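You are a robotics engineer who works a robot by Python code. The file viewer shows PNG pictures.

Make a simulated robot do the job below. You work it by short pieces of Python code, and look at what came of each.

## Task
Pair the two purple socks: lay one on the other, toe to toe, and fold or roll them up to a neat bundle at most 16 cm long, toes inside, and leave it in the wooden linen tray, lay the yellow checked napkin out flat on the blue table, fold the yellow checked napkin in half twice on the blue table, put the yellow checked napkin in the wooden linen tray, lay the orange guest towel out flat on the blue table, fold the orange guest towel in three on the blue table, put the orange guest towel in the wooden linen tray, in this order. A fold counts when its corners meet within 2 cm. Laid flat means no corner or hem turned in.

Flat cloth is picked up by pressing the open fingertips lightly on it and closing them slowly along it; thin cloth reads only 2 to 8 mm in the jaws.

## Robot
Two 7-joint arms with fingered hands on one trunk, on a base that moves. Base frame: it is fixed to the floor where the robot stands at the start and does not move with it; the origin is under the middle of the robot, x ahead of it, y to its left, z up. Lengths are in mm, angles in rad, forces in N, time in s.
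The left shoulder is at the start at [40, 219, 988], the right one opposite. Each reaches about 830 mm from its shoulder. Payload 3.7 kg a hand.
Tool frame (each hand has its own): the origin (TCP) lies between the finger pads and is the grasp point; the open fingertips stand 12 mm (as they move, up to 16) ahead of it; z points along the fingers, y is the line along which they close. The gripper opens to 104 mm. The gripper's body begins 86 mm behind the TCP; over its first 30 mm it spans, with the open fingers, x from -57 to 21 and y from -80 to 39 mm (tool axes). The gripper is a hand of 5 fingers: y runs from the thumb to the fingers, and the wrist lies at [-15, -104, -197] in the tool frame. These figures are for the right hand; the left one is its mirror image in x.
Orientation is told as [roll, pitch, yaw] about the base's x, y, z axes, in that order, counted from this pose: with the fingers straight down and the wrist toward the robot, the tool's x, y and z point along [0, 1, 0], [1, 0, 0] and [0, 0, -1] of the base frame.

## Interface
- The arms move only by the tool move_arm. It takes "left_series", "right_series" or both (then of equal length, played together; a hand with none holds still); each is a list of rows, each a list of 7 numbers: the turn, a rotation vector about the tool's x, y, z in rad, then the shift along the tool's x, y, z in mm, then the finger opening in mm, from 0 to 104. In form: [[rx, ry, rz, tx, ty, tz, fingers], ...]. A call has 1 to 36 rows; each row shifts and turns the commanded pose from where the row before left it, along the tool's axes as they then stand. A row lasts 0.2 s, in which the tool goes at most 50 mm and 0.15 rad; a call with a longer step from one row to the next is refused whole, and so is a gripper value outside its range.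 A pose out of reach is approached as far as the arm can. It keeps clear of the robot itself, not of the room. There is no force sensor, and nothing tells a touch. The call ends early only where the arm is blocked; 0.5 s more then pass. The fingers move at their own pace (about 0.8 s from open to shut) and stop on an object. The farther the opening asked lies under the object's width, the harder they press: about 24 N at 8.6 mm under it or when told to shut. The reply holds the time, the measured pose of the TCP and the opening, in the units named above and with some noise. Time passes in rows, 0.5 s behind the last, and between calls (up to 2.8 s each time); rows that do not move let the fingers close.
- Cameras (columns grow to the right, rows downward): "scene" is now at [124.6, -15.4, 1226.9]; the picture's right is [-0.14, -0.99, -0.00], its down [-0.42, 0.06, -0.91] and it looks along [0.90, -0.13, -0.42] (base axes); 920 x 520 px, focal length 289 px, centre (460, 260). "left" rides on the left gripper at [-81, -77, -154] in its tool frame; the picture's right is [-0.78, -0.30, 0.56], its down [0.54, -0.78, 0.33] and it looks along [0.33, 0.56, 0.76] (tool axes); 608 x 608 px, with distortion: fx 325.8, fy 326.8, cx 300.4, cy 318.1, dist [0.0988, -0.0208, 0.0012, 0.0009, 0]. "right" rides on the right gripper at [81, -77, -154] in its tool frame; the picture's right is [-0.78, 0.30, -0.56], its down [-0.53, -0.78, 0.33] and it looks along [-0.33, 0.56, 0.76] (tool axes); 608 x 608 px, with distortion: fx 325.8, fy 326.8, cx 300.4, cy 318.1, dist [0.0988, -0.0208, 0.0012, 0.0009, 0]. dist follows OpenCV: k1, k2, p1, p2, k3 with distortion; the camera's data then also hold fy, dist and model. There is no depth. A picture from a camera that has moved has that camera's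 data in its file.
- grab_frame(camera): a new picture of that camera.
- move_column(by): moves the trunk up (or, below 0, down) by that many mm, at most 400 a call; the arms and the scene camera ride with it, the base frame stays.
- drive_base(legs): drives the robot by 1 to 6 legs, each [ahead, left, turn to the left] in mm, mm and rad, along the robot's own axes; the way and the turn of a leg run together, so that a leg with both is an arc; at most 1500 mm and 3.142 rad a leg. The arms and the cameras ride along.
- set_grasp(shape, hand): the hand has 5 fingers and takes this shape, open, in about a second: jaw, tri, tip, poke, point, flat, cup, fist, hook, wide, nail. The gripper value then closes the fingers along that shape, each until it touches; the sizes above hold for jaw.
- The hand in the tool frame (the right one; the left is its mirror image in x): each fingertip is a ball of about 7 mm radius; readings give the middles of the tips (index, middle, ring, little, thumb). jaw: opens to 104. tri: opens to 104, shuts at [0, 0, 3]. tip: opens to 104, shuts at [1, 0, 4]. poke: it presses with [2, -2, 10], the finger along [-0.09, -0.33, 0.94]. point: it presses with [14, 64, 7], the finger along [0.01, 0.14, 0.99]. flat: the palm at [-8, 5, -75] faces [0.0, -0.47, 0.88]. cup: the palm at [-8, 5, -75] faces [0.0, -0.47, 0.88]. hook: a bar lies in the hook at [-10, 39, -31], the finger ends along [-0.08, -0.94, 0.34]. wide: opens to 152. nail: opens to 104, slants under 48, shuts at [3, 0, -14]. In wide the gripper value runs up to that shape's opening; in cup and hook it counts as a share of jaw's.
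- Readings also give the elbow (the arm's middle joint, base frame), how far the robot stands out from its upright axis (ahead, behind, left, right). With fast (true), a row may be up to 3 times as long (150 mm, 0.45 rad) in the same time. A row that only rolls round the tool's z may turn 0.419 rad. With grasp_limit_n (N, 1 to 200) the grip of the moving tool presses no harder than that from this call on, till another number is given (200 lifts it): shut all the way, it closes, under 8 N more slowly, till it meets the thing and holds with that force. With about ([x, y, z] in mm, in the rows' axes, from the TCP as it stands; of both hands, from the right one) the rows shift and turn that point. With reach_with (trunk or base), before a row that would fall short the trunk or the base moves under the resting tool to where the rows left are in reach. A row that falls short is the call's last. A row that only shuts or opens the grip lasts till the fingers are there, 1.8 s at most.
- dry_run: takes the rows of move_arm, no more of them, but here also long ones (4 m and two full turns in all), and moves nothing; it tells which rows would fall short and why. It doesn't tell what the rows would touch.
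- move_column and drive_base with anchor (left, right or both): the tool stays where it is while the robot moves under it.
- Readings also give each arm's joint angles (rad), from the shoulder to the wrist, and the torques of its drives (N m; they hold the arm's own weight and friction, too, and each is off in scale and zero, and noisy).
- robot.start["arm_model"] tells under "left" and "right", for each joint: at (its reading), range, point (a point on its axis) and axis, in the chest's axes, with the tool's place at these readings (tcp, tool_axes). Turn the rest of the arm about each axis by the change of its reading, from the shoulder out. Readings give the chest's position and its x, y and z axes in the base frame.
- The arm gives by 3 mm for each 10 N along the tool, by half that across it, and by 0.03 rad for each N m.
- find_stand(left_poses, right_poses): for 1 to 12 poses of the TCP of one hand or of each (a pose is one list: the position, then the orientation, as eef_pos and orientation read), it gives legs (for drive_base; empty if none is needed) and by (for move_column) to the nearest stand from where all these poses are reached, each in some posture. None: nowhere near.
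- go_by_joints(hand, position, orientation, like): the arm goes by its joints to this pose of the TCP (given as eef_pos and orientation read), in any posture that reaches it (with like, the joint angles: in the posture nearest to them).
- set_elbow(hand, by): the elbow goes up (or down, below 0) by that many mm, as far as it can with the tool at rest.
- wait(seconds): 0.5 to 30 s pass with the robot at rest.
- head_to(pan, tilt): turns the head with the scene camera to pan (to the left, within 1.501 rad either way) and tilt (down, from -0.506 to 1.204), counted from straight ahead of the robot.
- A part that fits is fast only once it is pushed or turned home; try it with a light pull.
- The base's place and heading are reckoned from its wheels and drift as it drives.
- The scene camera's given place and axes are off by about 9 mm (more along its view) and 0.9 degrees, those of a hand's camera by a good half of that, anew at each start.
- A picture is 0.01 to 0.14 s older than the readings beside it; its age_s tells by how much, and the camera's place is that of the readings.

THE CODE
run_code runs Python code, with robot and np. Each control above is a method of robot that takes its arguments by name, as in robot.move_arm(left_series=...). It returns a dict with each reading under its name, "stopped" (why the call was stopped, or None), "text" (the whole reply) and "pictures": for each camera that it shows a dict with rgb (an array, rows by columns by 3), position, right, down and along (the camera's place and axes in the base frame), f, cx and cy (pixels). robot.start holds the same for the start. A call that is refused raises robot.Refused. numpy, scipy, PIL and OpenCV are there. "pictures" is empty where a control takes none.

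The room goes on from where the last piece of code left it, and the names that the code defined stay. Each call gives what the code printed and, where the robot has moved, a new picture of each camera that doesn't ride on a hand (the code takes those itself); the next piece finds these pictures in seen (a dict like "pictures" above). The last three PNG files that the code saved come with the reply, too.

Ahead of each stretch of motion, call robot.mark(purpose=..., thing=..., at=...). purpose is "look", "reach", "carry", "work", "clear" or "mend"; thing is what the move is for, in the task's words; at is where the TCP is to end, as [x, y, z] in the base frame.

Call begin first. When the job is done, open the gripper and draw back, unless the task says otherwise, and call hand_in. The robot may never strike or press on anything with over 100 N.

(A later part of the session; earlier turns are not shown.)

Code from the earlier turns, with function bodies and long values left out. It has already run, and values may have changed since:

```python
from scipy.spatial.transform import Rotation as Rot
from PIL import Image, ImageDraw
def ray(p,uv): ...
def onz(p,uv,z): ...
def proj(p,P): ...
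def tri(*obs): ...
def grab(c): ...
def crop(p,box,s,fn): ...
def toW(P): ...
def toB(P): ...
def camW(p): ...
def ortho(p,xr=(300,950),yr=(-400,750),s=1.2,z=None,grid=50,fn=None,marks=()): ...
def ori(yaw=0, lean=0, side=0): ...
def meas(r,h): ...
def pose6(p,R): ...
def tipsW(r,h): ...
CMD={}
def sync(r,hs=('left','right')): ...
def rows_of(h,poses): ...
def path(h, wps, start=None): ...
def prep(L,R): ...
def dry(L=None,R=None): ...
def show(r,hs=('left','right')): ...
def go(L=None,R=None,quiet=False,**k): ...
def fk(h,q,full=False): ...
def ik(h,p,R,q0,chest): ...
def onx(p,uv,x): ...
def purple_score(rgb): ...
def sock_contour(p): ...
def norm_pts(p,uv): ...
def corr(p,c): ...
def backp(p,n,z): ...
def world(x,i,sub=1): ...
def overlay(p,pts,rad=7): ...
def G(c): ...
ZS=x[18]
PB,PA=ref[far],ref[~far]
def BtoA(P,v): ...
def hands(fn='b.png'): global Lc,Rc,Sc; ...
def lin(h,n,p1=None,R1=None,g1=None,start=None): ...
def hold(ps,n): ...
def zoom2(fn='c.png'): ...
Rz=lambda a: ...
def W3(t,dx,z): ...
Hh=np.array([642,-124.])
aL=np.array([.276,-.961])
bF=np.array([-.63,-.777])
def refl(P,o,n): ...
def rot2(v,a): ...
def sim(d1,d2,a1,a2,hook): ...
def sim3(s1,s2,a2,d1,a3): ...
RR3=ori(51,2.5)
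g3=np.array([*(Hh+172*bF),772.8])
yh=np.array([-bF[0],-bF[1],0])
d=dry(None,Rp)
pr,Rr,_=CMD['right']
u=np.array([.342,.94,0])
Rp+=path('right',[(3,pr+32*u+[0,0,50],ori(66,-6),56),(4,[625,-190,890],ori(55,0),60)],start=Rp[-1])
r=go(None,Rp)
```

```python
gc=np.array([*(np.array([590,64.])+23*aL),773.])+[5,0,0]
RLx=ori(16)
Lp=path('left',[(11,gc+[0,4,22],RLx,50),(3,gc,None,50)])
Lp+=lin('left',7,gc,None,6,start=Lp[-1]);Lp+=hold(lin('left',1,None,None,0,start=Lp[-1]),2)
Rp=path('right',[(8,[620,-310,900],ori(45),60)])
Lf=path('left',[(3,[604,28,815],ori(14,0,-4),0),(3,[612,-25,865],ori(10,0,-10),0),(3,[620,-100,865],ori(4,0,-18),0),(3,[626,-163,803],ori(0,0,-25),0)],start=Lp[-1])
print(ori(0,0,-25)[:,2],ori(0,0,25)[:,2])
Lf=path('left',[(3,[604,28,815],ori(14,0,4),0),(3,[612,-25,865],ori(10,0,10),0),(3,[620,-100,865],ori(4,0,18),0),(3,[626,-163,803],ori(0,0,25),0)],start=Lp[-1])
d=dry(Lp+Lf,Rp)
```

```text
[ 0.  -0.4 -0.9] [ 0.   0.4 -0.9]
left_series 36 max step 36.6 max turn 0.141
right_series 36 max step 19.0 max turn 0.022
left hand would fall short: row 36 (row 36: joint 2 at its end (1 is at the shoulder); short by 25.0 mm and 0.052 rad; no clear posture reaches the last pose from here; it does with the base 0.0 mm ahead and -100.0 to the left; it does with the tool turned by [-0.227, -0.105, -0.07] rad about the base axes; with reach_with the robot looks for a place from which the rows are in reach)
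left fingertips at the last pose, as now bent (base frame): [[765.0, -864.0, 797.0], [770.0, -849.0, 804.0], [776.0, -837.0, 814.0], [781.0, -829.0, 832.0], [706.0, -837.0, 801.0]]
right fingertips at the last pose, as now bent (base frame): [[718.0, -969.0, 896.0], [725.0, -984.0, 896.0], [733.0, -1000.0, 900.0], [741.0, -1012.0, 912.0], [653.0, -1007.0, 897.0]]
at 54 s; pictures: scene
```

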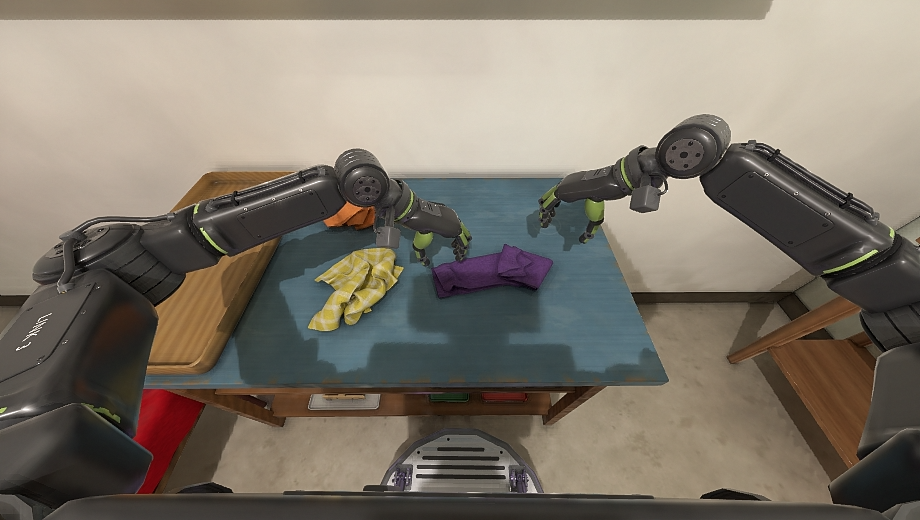

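```python
Rp=path('right',[(8,[630,-340,900],ori(45),60)])
Lf=path('left',[(3,[604,28,815],ori(14,0,2),0),(3,[612,-25,865],ori(10,0,6),0),(3,[620,-100,865],ori(4,0,10),0),(3,[626,-163,803],ori(-3,0,10),0)],start=Lp[-1])
d=dry(Lp+Lf,Rp)
if 'short' not in d['text']:
    robot.mark(purpose="reach",thing="cuffs of both purple socks",at=list(toB(gc)))
    r=go(Lp,Rp,grasp_limit_n=10);print(r['left_fingertips'])
    hands();zoom2()
    ortho(Sc,xr=(440,760),yr=(-280,120),s=3,z=ZS+8,fn='a.png',grid=20,marks=PA[::30])
```

```text
left_series 36 max step 36.6 max turn 0.141
right_series 36 max step 23.8 max turn 0.022
every row is in reach
left fingertips at the last pose, as now bent (base frame): [[764.0, -867.0, 798.0], [770.0, -851.0, 801.0], [777.0, -837.0, 808.0], [784.0, -826.0, 822.0], [706.0, -836.0, 800.0]]
right fingertips at the last pose, as now bent (base frame): [[717.0, -1001.0, 896.0], [725.0, -1016.0, 896.0], [732.0, -1031.0, 900.0], [740.0, -1044.0, 912.0], [652.0, -1039.0, 897.0]]
t 60.0
left at [595.6  44.9 774.2] err [-5.8  3.   1.2] rot err(mrad) [-1.9  6.7  0.7] w 11.3 cmd 0.0 tipz [770.7 771.1 774.3 786.2 773.7]
    q [1.101, 0.379, -1.426, 1.904, 0.506, -1.758, 1.653] tau [12.36, 0.15, 5.19, 2.23, -0.63, -0.11, 0.02]
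right at [ 629.2 -341.1  900.7] err [-0.8 -1.1  0.7] rot err(mrad) [5.7 1.4 0.6] w 59.5 cmd 60.0 tipz [896.9 896.7 900.5 912.6 897.4]
    q [1.147, 1.227, -0.986, 1.651, 1.712, -1.171, -0.442] tau [9.4, 3.83, 7.86, 0.41, 0.3, 0.62, 0.07]
[[-6.0, 11.1, 3.4], [11.6, 12.2, 3.0], [26.5, 9.0, -0.2], [43.0, 10.8, -12.1], [-1.1, -5.3, 0.5]]
at 60 s; pictures: scene, b.png, c.png, a.png
```

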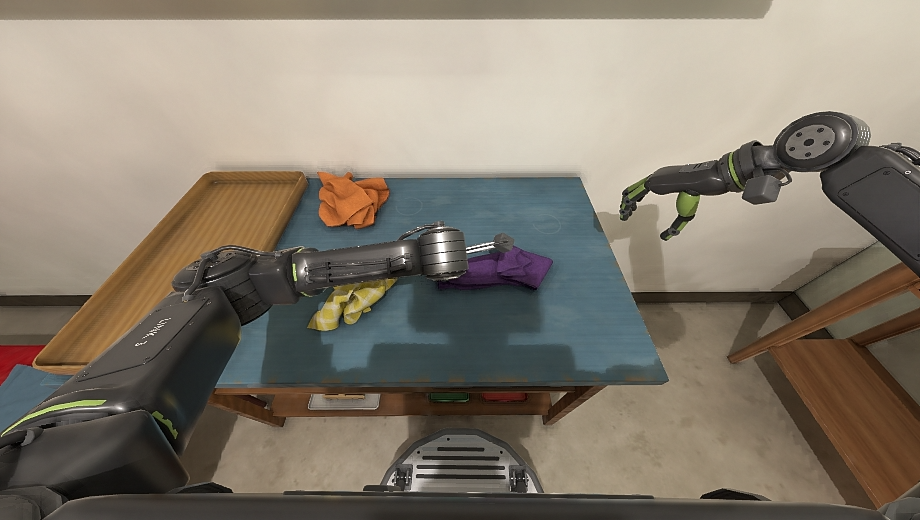

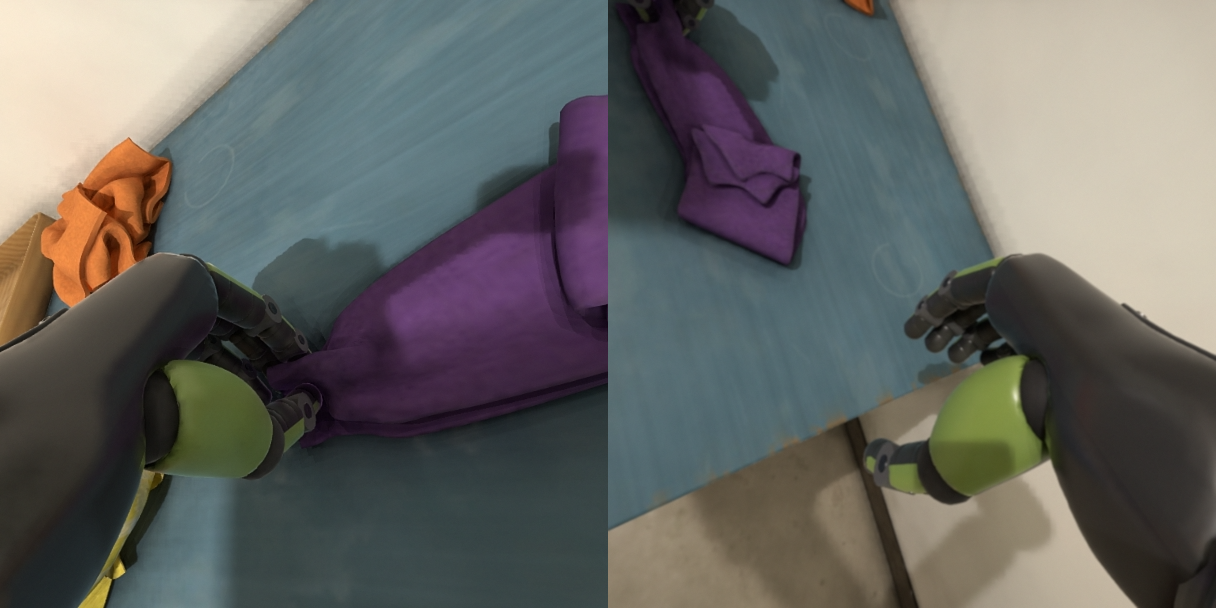

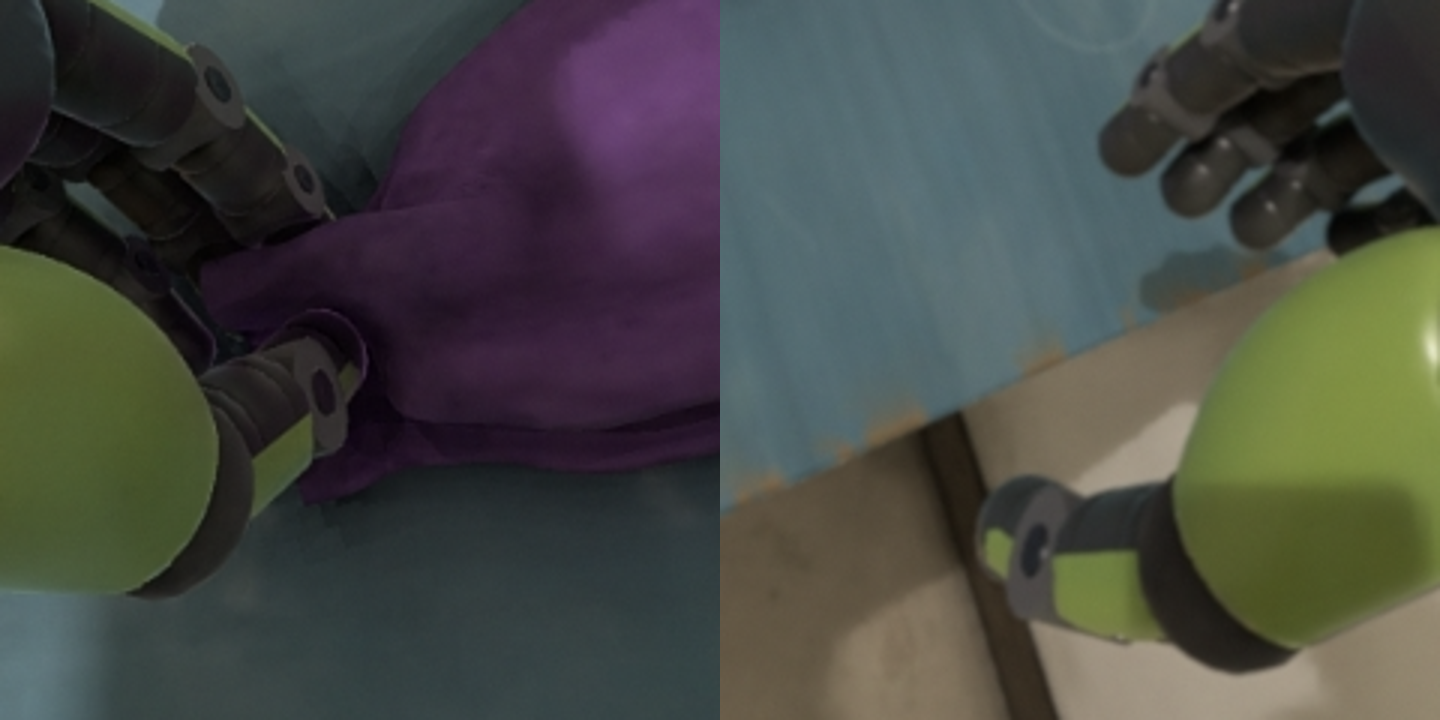

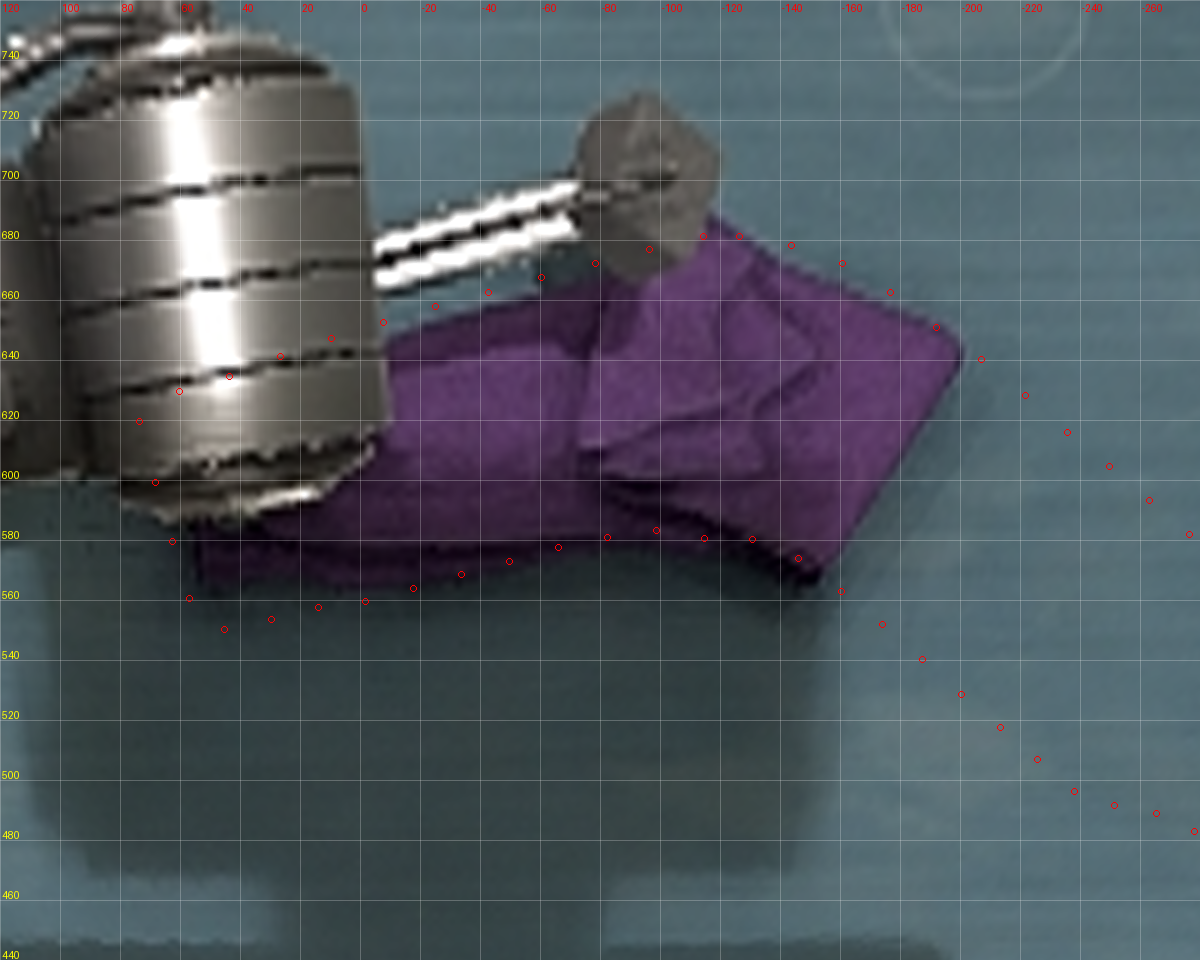

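```python
p,R_,g=CMD['left'];CMD['left']=(p+[-5.5,2.2,0.2],Rot.from_rotvec([0.001,0.005,0]).as_matrix()@R_,g)
robot.mark(purpose="work",thing="fold the cuffs of the purple socks over the toes",at=list(toB([626,-163,803])))
Lf=path('left',[(3,[601,30,815],ori(14,0,2),0),(3,[610,-25,868],ori(10,0,6),0),(3,[619,-100,868],ori(4,0,10),0),(3,[626,-160,812],ori(-3,0,10),0)])
r=go(Lf);print(r['left_fingertips'])
hands()
crop(Rc,(0,60,300,330),4,'c.png')
```

```text
t 62.9
left at [ 625.3 -160.5  812.4] err [-0.7 -0.5  0.4] rot err(mrad) [0.5 1.  4.4] w 8.1 cmd 0.0 tipz [808.  811.3 816.9 831.4 811.8]
    q [1.379, -0.272, -1.604, 1.183, 0.728, -1.571, 1.372] tau [14.69, -0.8, 5.43, 1.52, -1.1, -0.05, 0.12]
[[-6.0, 11.1, 3.4], [11.1, 10.0, 3.1], [26.9, 5.8, 0.2], [42.0, 7.6, -11.9], [-1.1, -5.0, 0.4]]
at 63 s; pictures: scene, b.png, c.png
```

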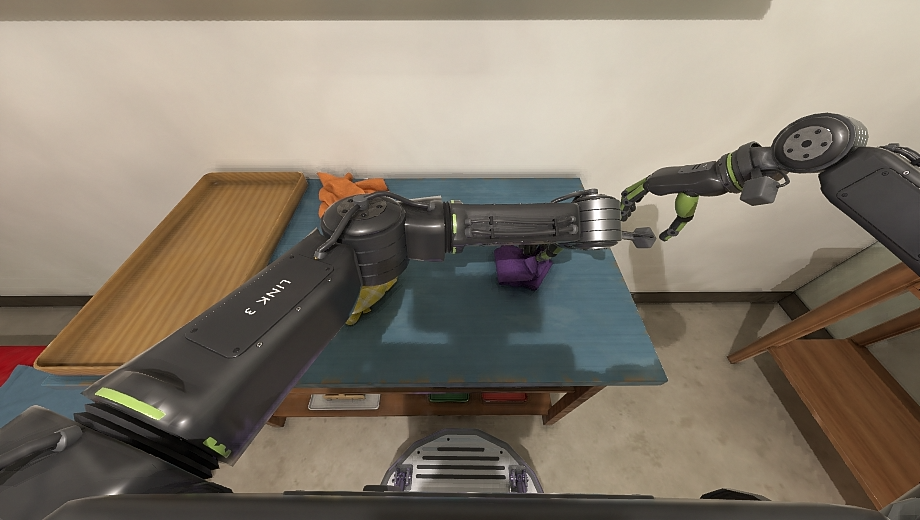

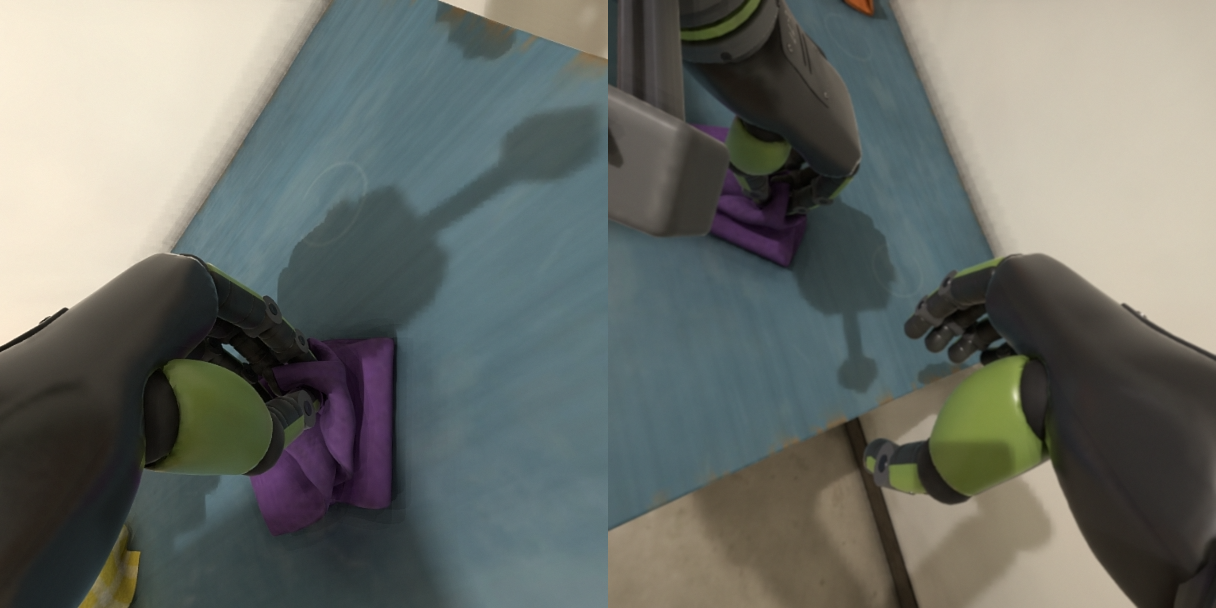

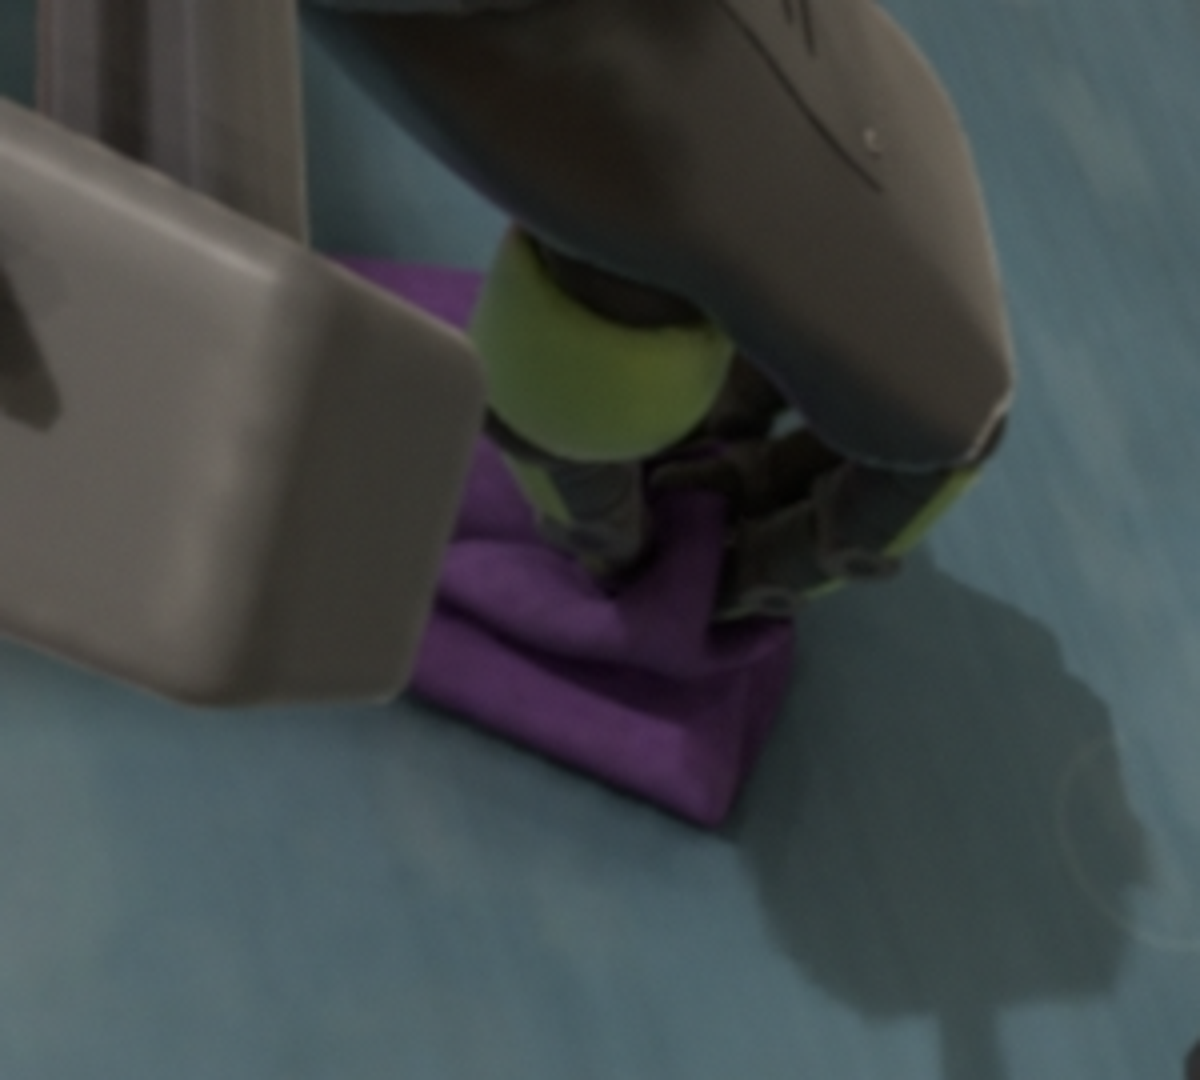

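```python
a=ortho(Sc,xr=(540,720),yr=(-240,-20),s=3,z=ZS+12,fn='a.png',grid=20)
b=ortho(Lc,xr=(540,720),yr=(-240,-20),s=3,z=ZS+12,fn='b.png',grid=20)
Image.fromarray(np.hstack([np.array(Image.open('a.png')),np.array(Image.open('b.png'))])).save('a.png')
crop(Lc,(220,310,440,550),4,'b.png');crop(Sc,(480,225,580,305),10,'c.png')
```

```text
at 63 s; pictures: a.png, b.png, c.png
```

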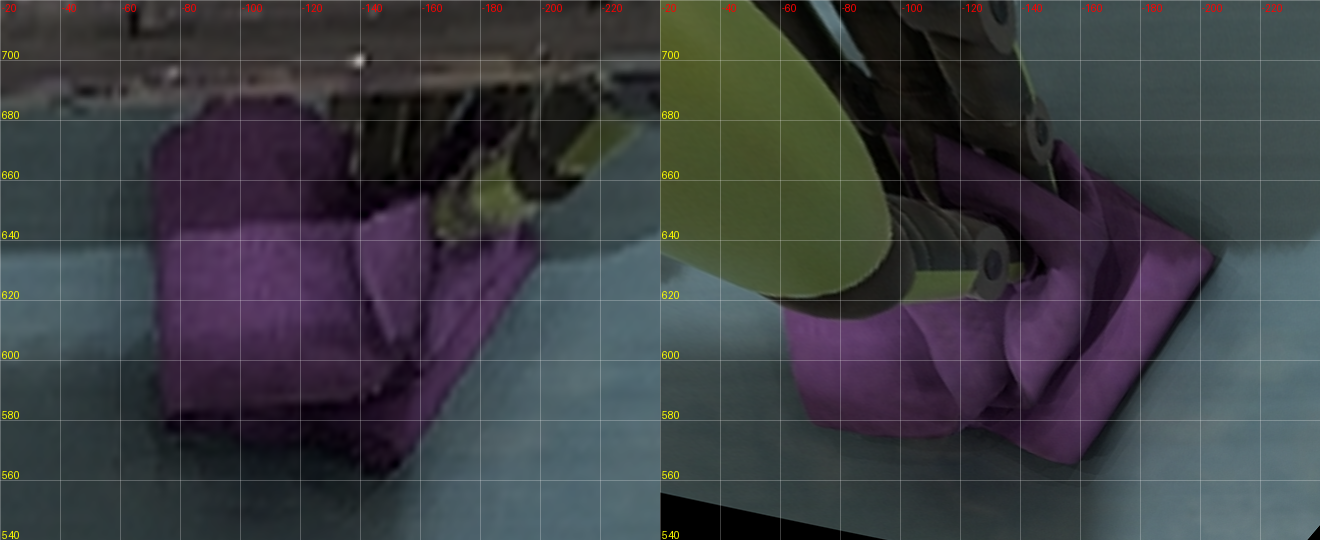

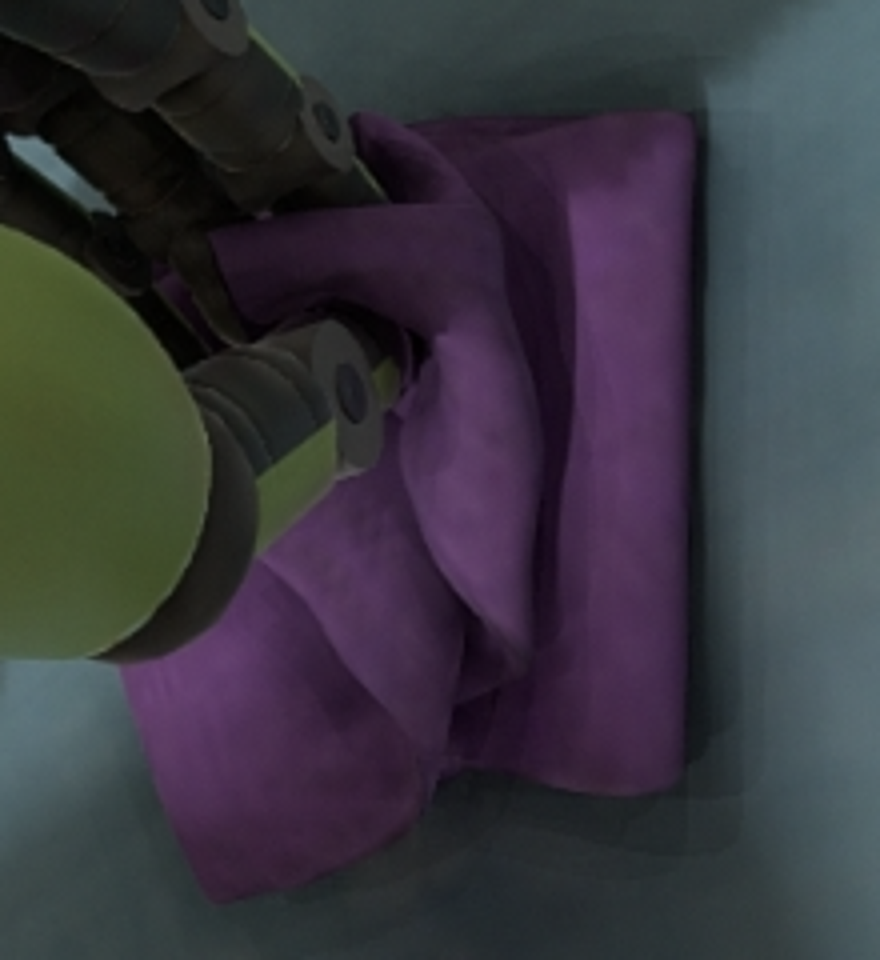

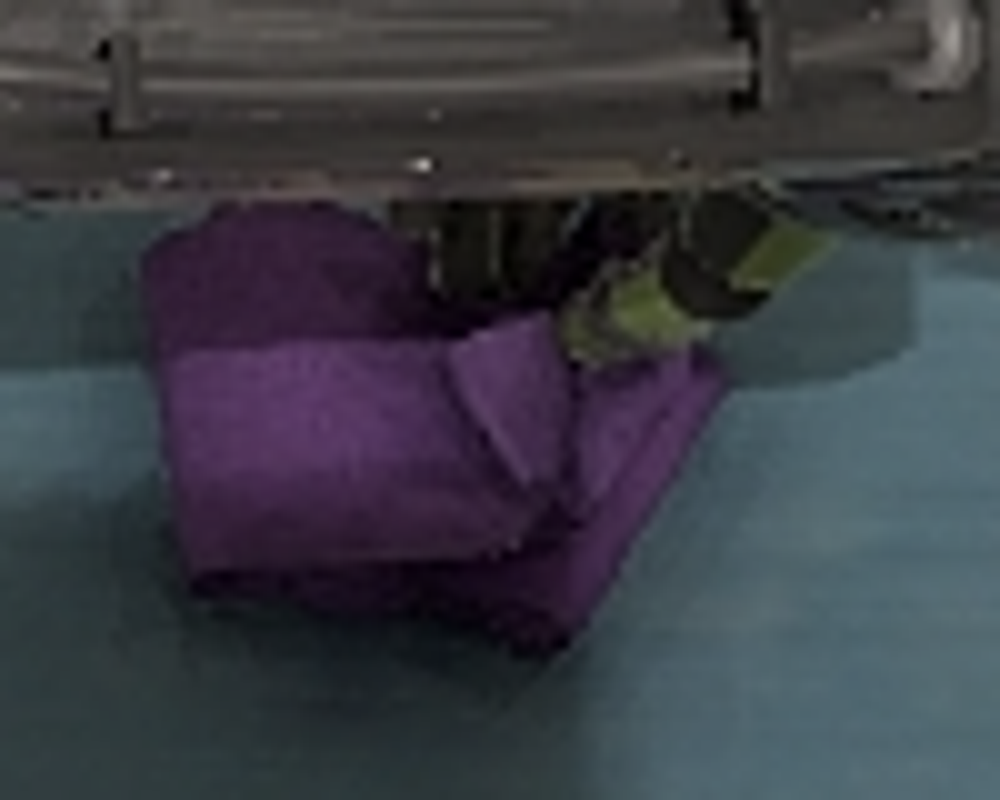

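```python
Lp=lin('left',2,[626,-166,801],ori(-4,0,8),0)
Lp+=lin('left',6,[626,-180,797],ori(-6,0,2),50,start=Lp[-1])
Lp+=lin('left',3,[626,-204,797],ori(-8,0,-4),56,start=Lp[-1])
Lp+=path('left',[(3,[624,-200,845],ori(-10,0,-4),70),(5,[610,-90,890],ori(-15),104)],start=Lp[-1])
d=dry(Lp)
if 'short' not in d['text']:
    robot.mark(purpose="clear",thing="cuffs of the purple socks",at=list(toB([610,-90,890])))
    r=go(Lp)
    hands()
    def o2(cams,xr,yr,z,s=3,fn='a.png',grid=20,marks=()):
        ims=[]
        for c in cams: ortho(c,xr=xr,yr=yr,s=s,z=z,fn='_t.png',grid=grid,marks=marks);ims.append(np.array(Image.open('_t.png')))
        import os;os.remove('_t.png')
        Image.fromarray(np.hstack(ims)).save(fn)
    o2([Lc,Rc],(540,720),(-240,-20),ZS+15)
```

```text
left_series 19 max step 31.6 max turn 0.037
every row is in reach
left fingertips at the last pose, as now bent (base frame): [[755.0, -790.0, 887.0], [764.0, -776.0, 887.0], [769.0, -760.0, 890.0], [779.0, -749.0, 902.0], [745.0, -777.0, 889.0]]
t 67.1
left at [609.4 -89.8 890.9] err [-0.6  0.2  0.9] rot err(mrad) [-1.7 -2.6 -1.2] w 98.3 cmd 104.0 tipz [888.2 887.6 890.7 910.  888.5]
    q [1.51, 0.14, -1.492, 1.716, 0.894, -1.473, 1.314] tau [14.95, 0.17, 7.15, 0.24, -0.85, 0.07, 0.05]
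at 67 s; pictures: scene, b.png, a.png
```

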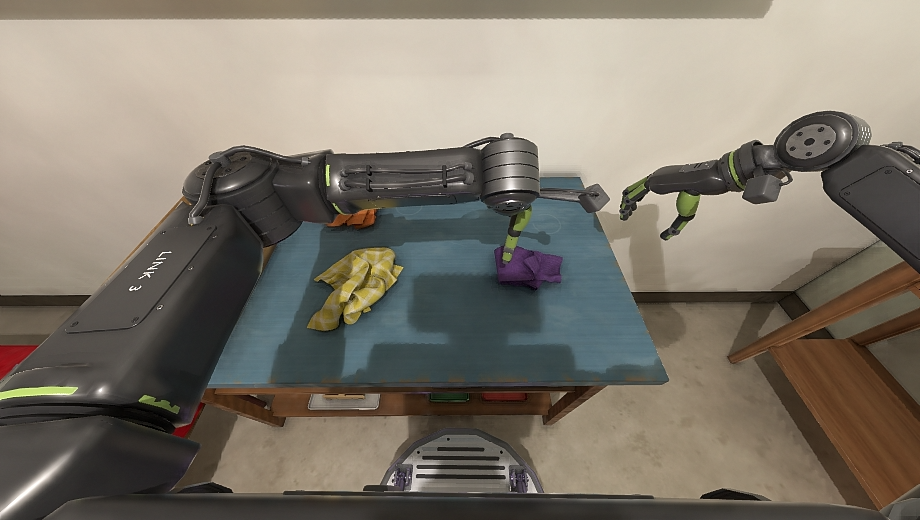

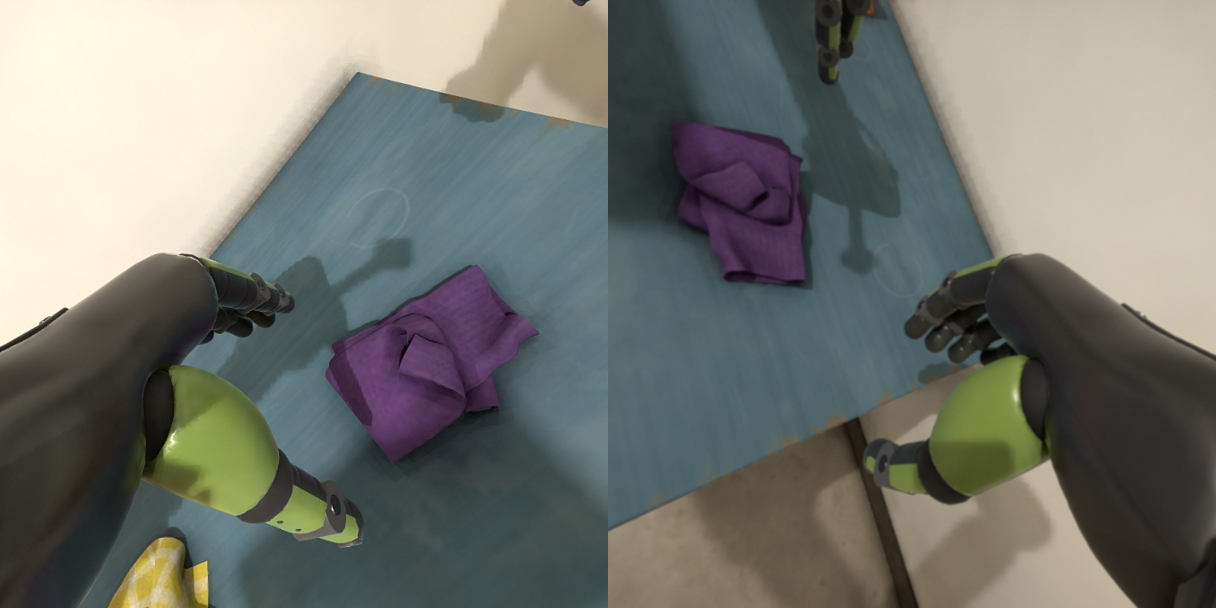

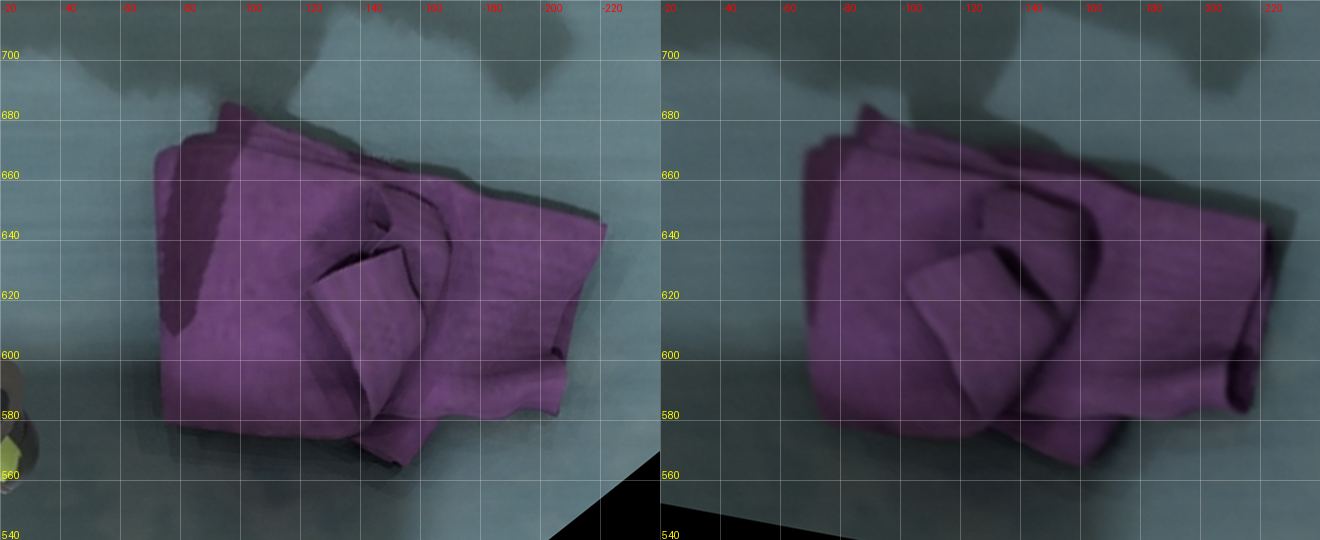

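```python
crop(Lc,(320,255,550,475),4,'a.png');crop(Rc,(50,110,220,300),5,'b.png')
print(tri((Lc,(399,374)),(Rc,(133,161))))
print(tri((Lc,(415,333)),(Rc,(157,188))))
print(tri((Lc,(473,265)),(Rc,(196,280))))
print(tri((Lc,(539,332)),(Rc,(118,278))))
print(tri((Lc,(395,461)),(Rc,(64,123))))
```

```text
(array([ 613.1, -124.7,  805.4]), [0.9, 0.9])
(array([ 623.1, -153.1,  812.3]), [0.0, 0.0])
(array([ 646.6, -221.3,  776.8]), [0.7, 0.7])
(array([ 585.5, -209.2,  766.9]), [1.1, 1.1])
(array([578.7, -77.6, 782.1]), [0.7, 0.7])
at 67 s; pictures: a.png, b.png
```

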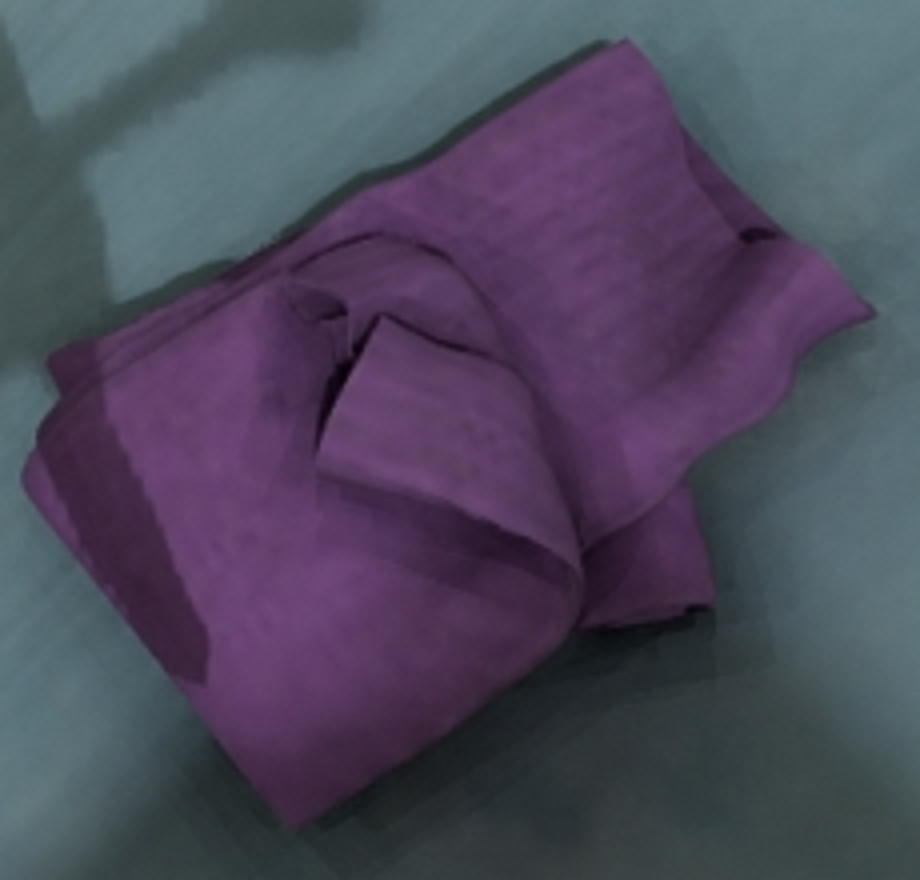

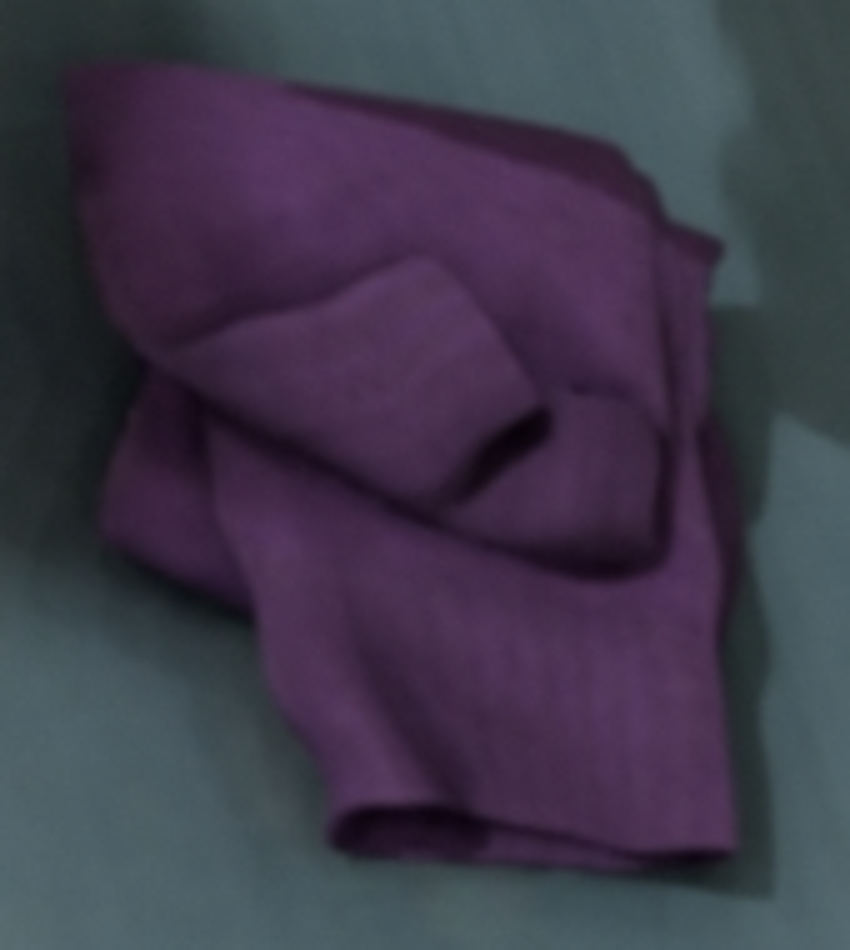

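```python
robot.mark(purpose="work",thing="smooth the outer cuff of the sock bundle",at=list(toB([616,-180,792])))
r=robot.set_grasp(shape='wide',hand='left');print(r['left_fingertips'],r['left_width'])
p,R_,_=CMD['left'];CMD['left']=(p,R_,152.)
Rs=ori(-92,-8)
Lp=path('left',[(10,[616,-72,825],Rs,40),(3,[616,-78,805],None,40)])
Lp+=path('left',[(4,[616,-118,803],None,40),(4,[615,-158,795],None,40),(4,[614,-196,788],None,40)],start=Lp[-1])
Lp+=path('left',[(3,[615,-185,830],None,80),(4,[618,-135,850],ori(-95,0),128)],start=Lp[-1])
d=dry(Lp)
if 'short' not in d['text']:
    r=go(Lp);print(r['left_fingertips'])
    hands()
    o2([Lc,Rc],(540,720),(-250,-30),ZS+15)
```

```text
[[-6.3, 81.3, -11.8], [10.6, 81.7, -11.5], [28.8, 82.2, -16.2], [44.8, 75.1, -34.8], [-0.6, -82.9, -13.7]] 149.4
left_series 32 max step 17.4 max turn 0.135
every row is in reach
left fingertips at the last pose, as now bent (base frame): [[703.0, -897.0, 863.0], [719.0, -904.0, 862.0], [734.0, -911.0, 866.0], [752.0, -911.0, 884.0], [776.0, -749.0, 864.0]]
t 74.9
left at [ 616.7 -135.3  848.7] err [-1.3 -0.3 -1.3] rot err(mrad) [ 2.5 -5.2 -2.9] w 126.6 cmd 128.0 tipz [853.  851.8 855.5 874.3 853.5]
    q [1.405, 0.056, -1.424, 1.164, 1.733, -1.094, -0.654] tau [16.24, -0.82, 6.21, 1.12, 0.41, 0.5, 0.07]
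[[-5.7, 70.8, -4.5], [11.3, 71.1, -3.3], [27.4, 71.5, -6.9], [43.2, 67.0, -25.6], [0.7, -71.7, -4.6]]
at 75 s; pictures: scene, b.png, a.png
```

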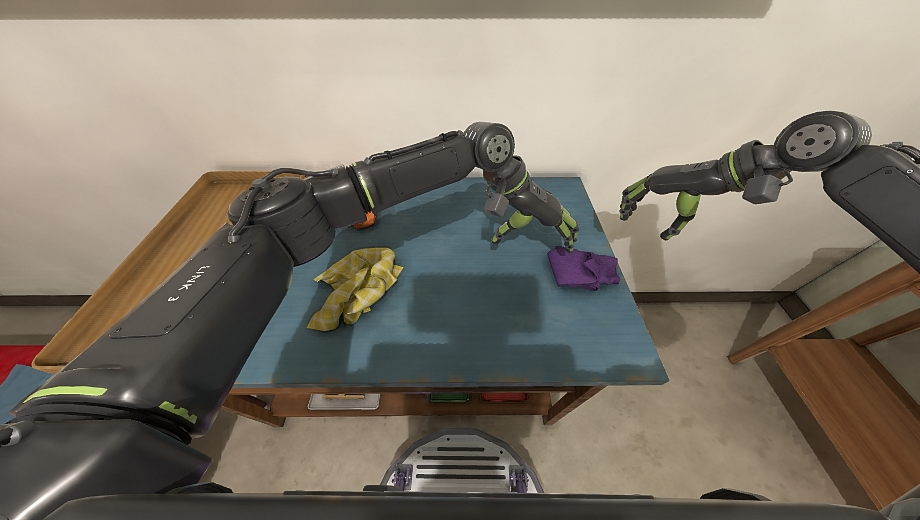

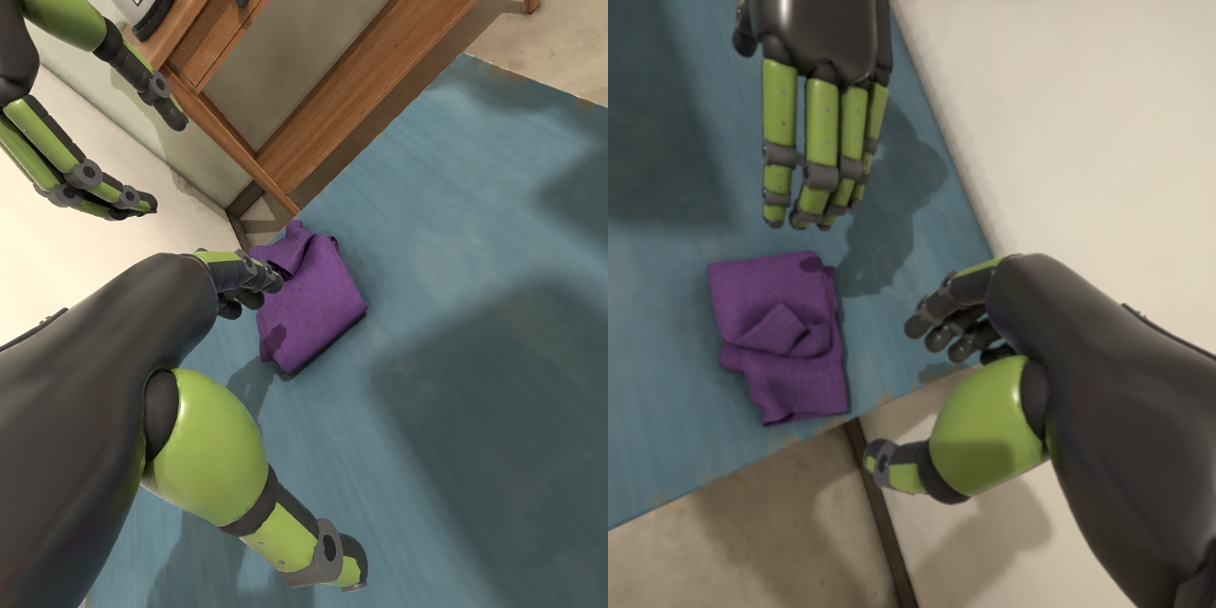

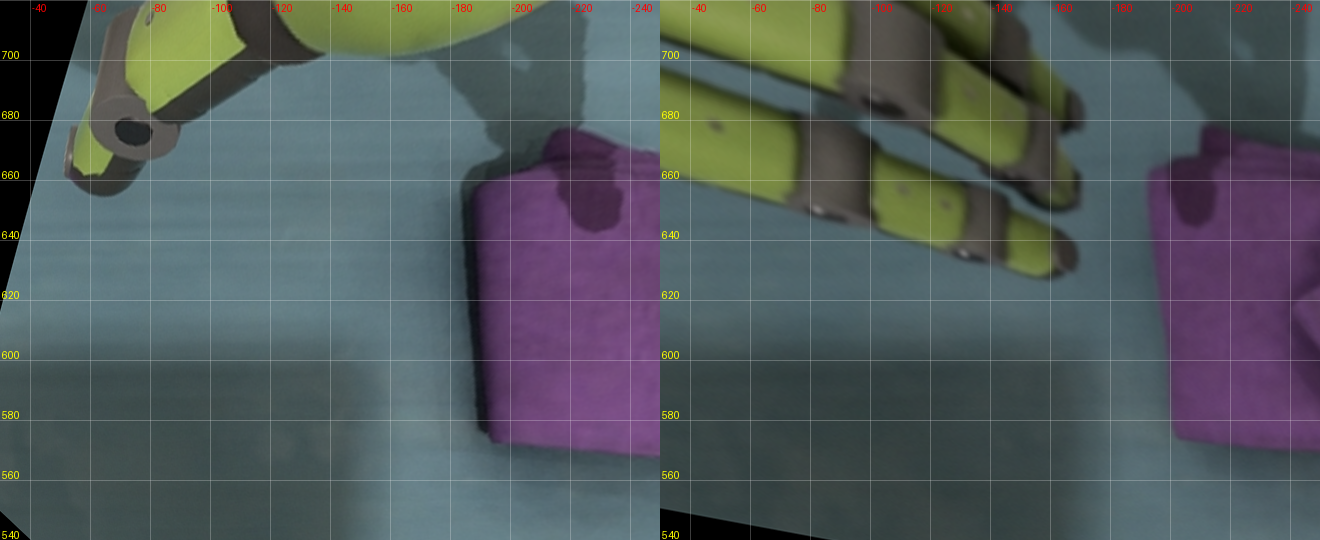

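```python
o2([Sc,Rc],(530,710),(-370,-150),ZS+15)
crop(Rc,(80,235,260,440),4,'b.png');crop(Lc,(235,205,385,385),5,'c.png')
print(tri((Sc,(590,255)),(Rc,(172,304))))
qL=np.array(r['left_joint angles']);CH=toW(r['chest position']);print(CH)
np.set_printoptions(precision=2)
for p,yaw,ln in(([612,-225,797],-90,8),([612,-270,795],-90,0),([612,-262,770],-92,0),([612,-262,770],-80,0)):
    print(p,*ik('left',p,ori(yaw,ln),qL,CH))
np.set_printoptions(precision=1)
```

```text
(array([ 604.3, -257.2,  831.6]), [5.2, 5.2])
[ 133.9   -1.2 1085. ]
[612, -225, 797] [ 1.27 -0.14 -1.44  0.94  1.68 -0.87 -0.68] 0.000656819892171995
[612, -270, 795] [ 1.36 -0.38 -1.57  0.64  1.79 -0.91 -0.7 ] 8.891311329268744
[612, -262, 770] [ 1.31 -0.38 -1.57  0.6   1.8  -0.91 -0.79] 8.518935256720376
[612, -262, 770] [ 1.29 -0.36 -1.55  0.7   1.58 -0.85 -0.44] 0.001521434049405861
at 75 s; pictures: a.png, b.png, c.png
```

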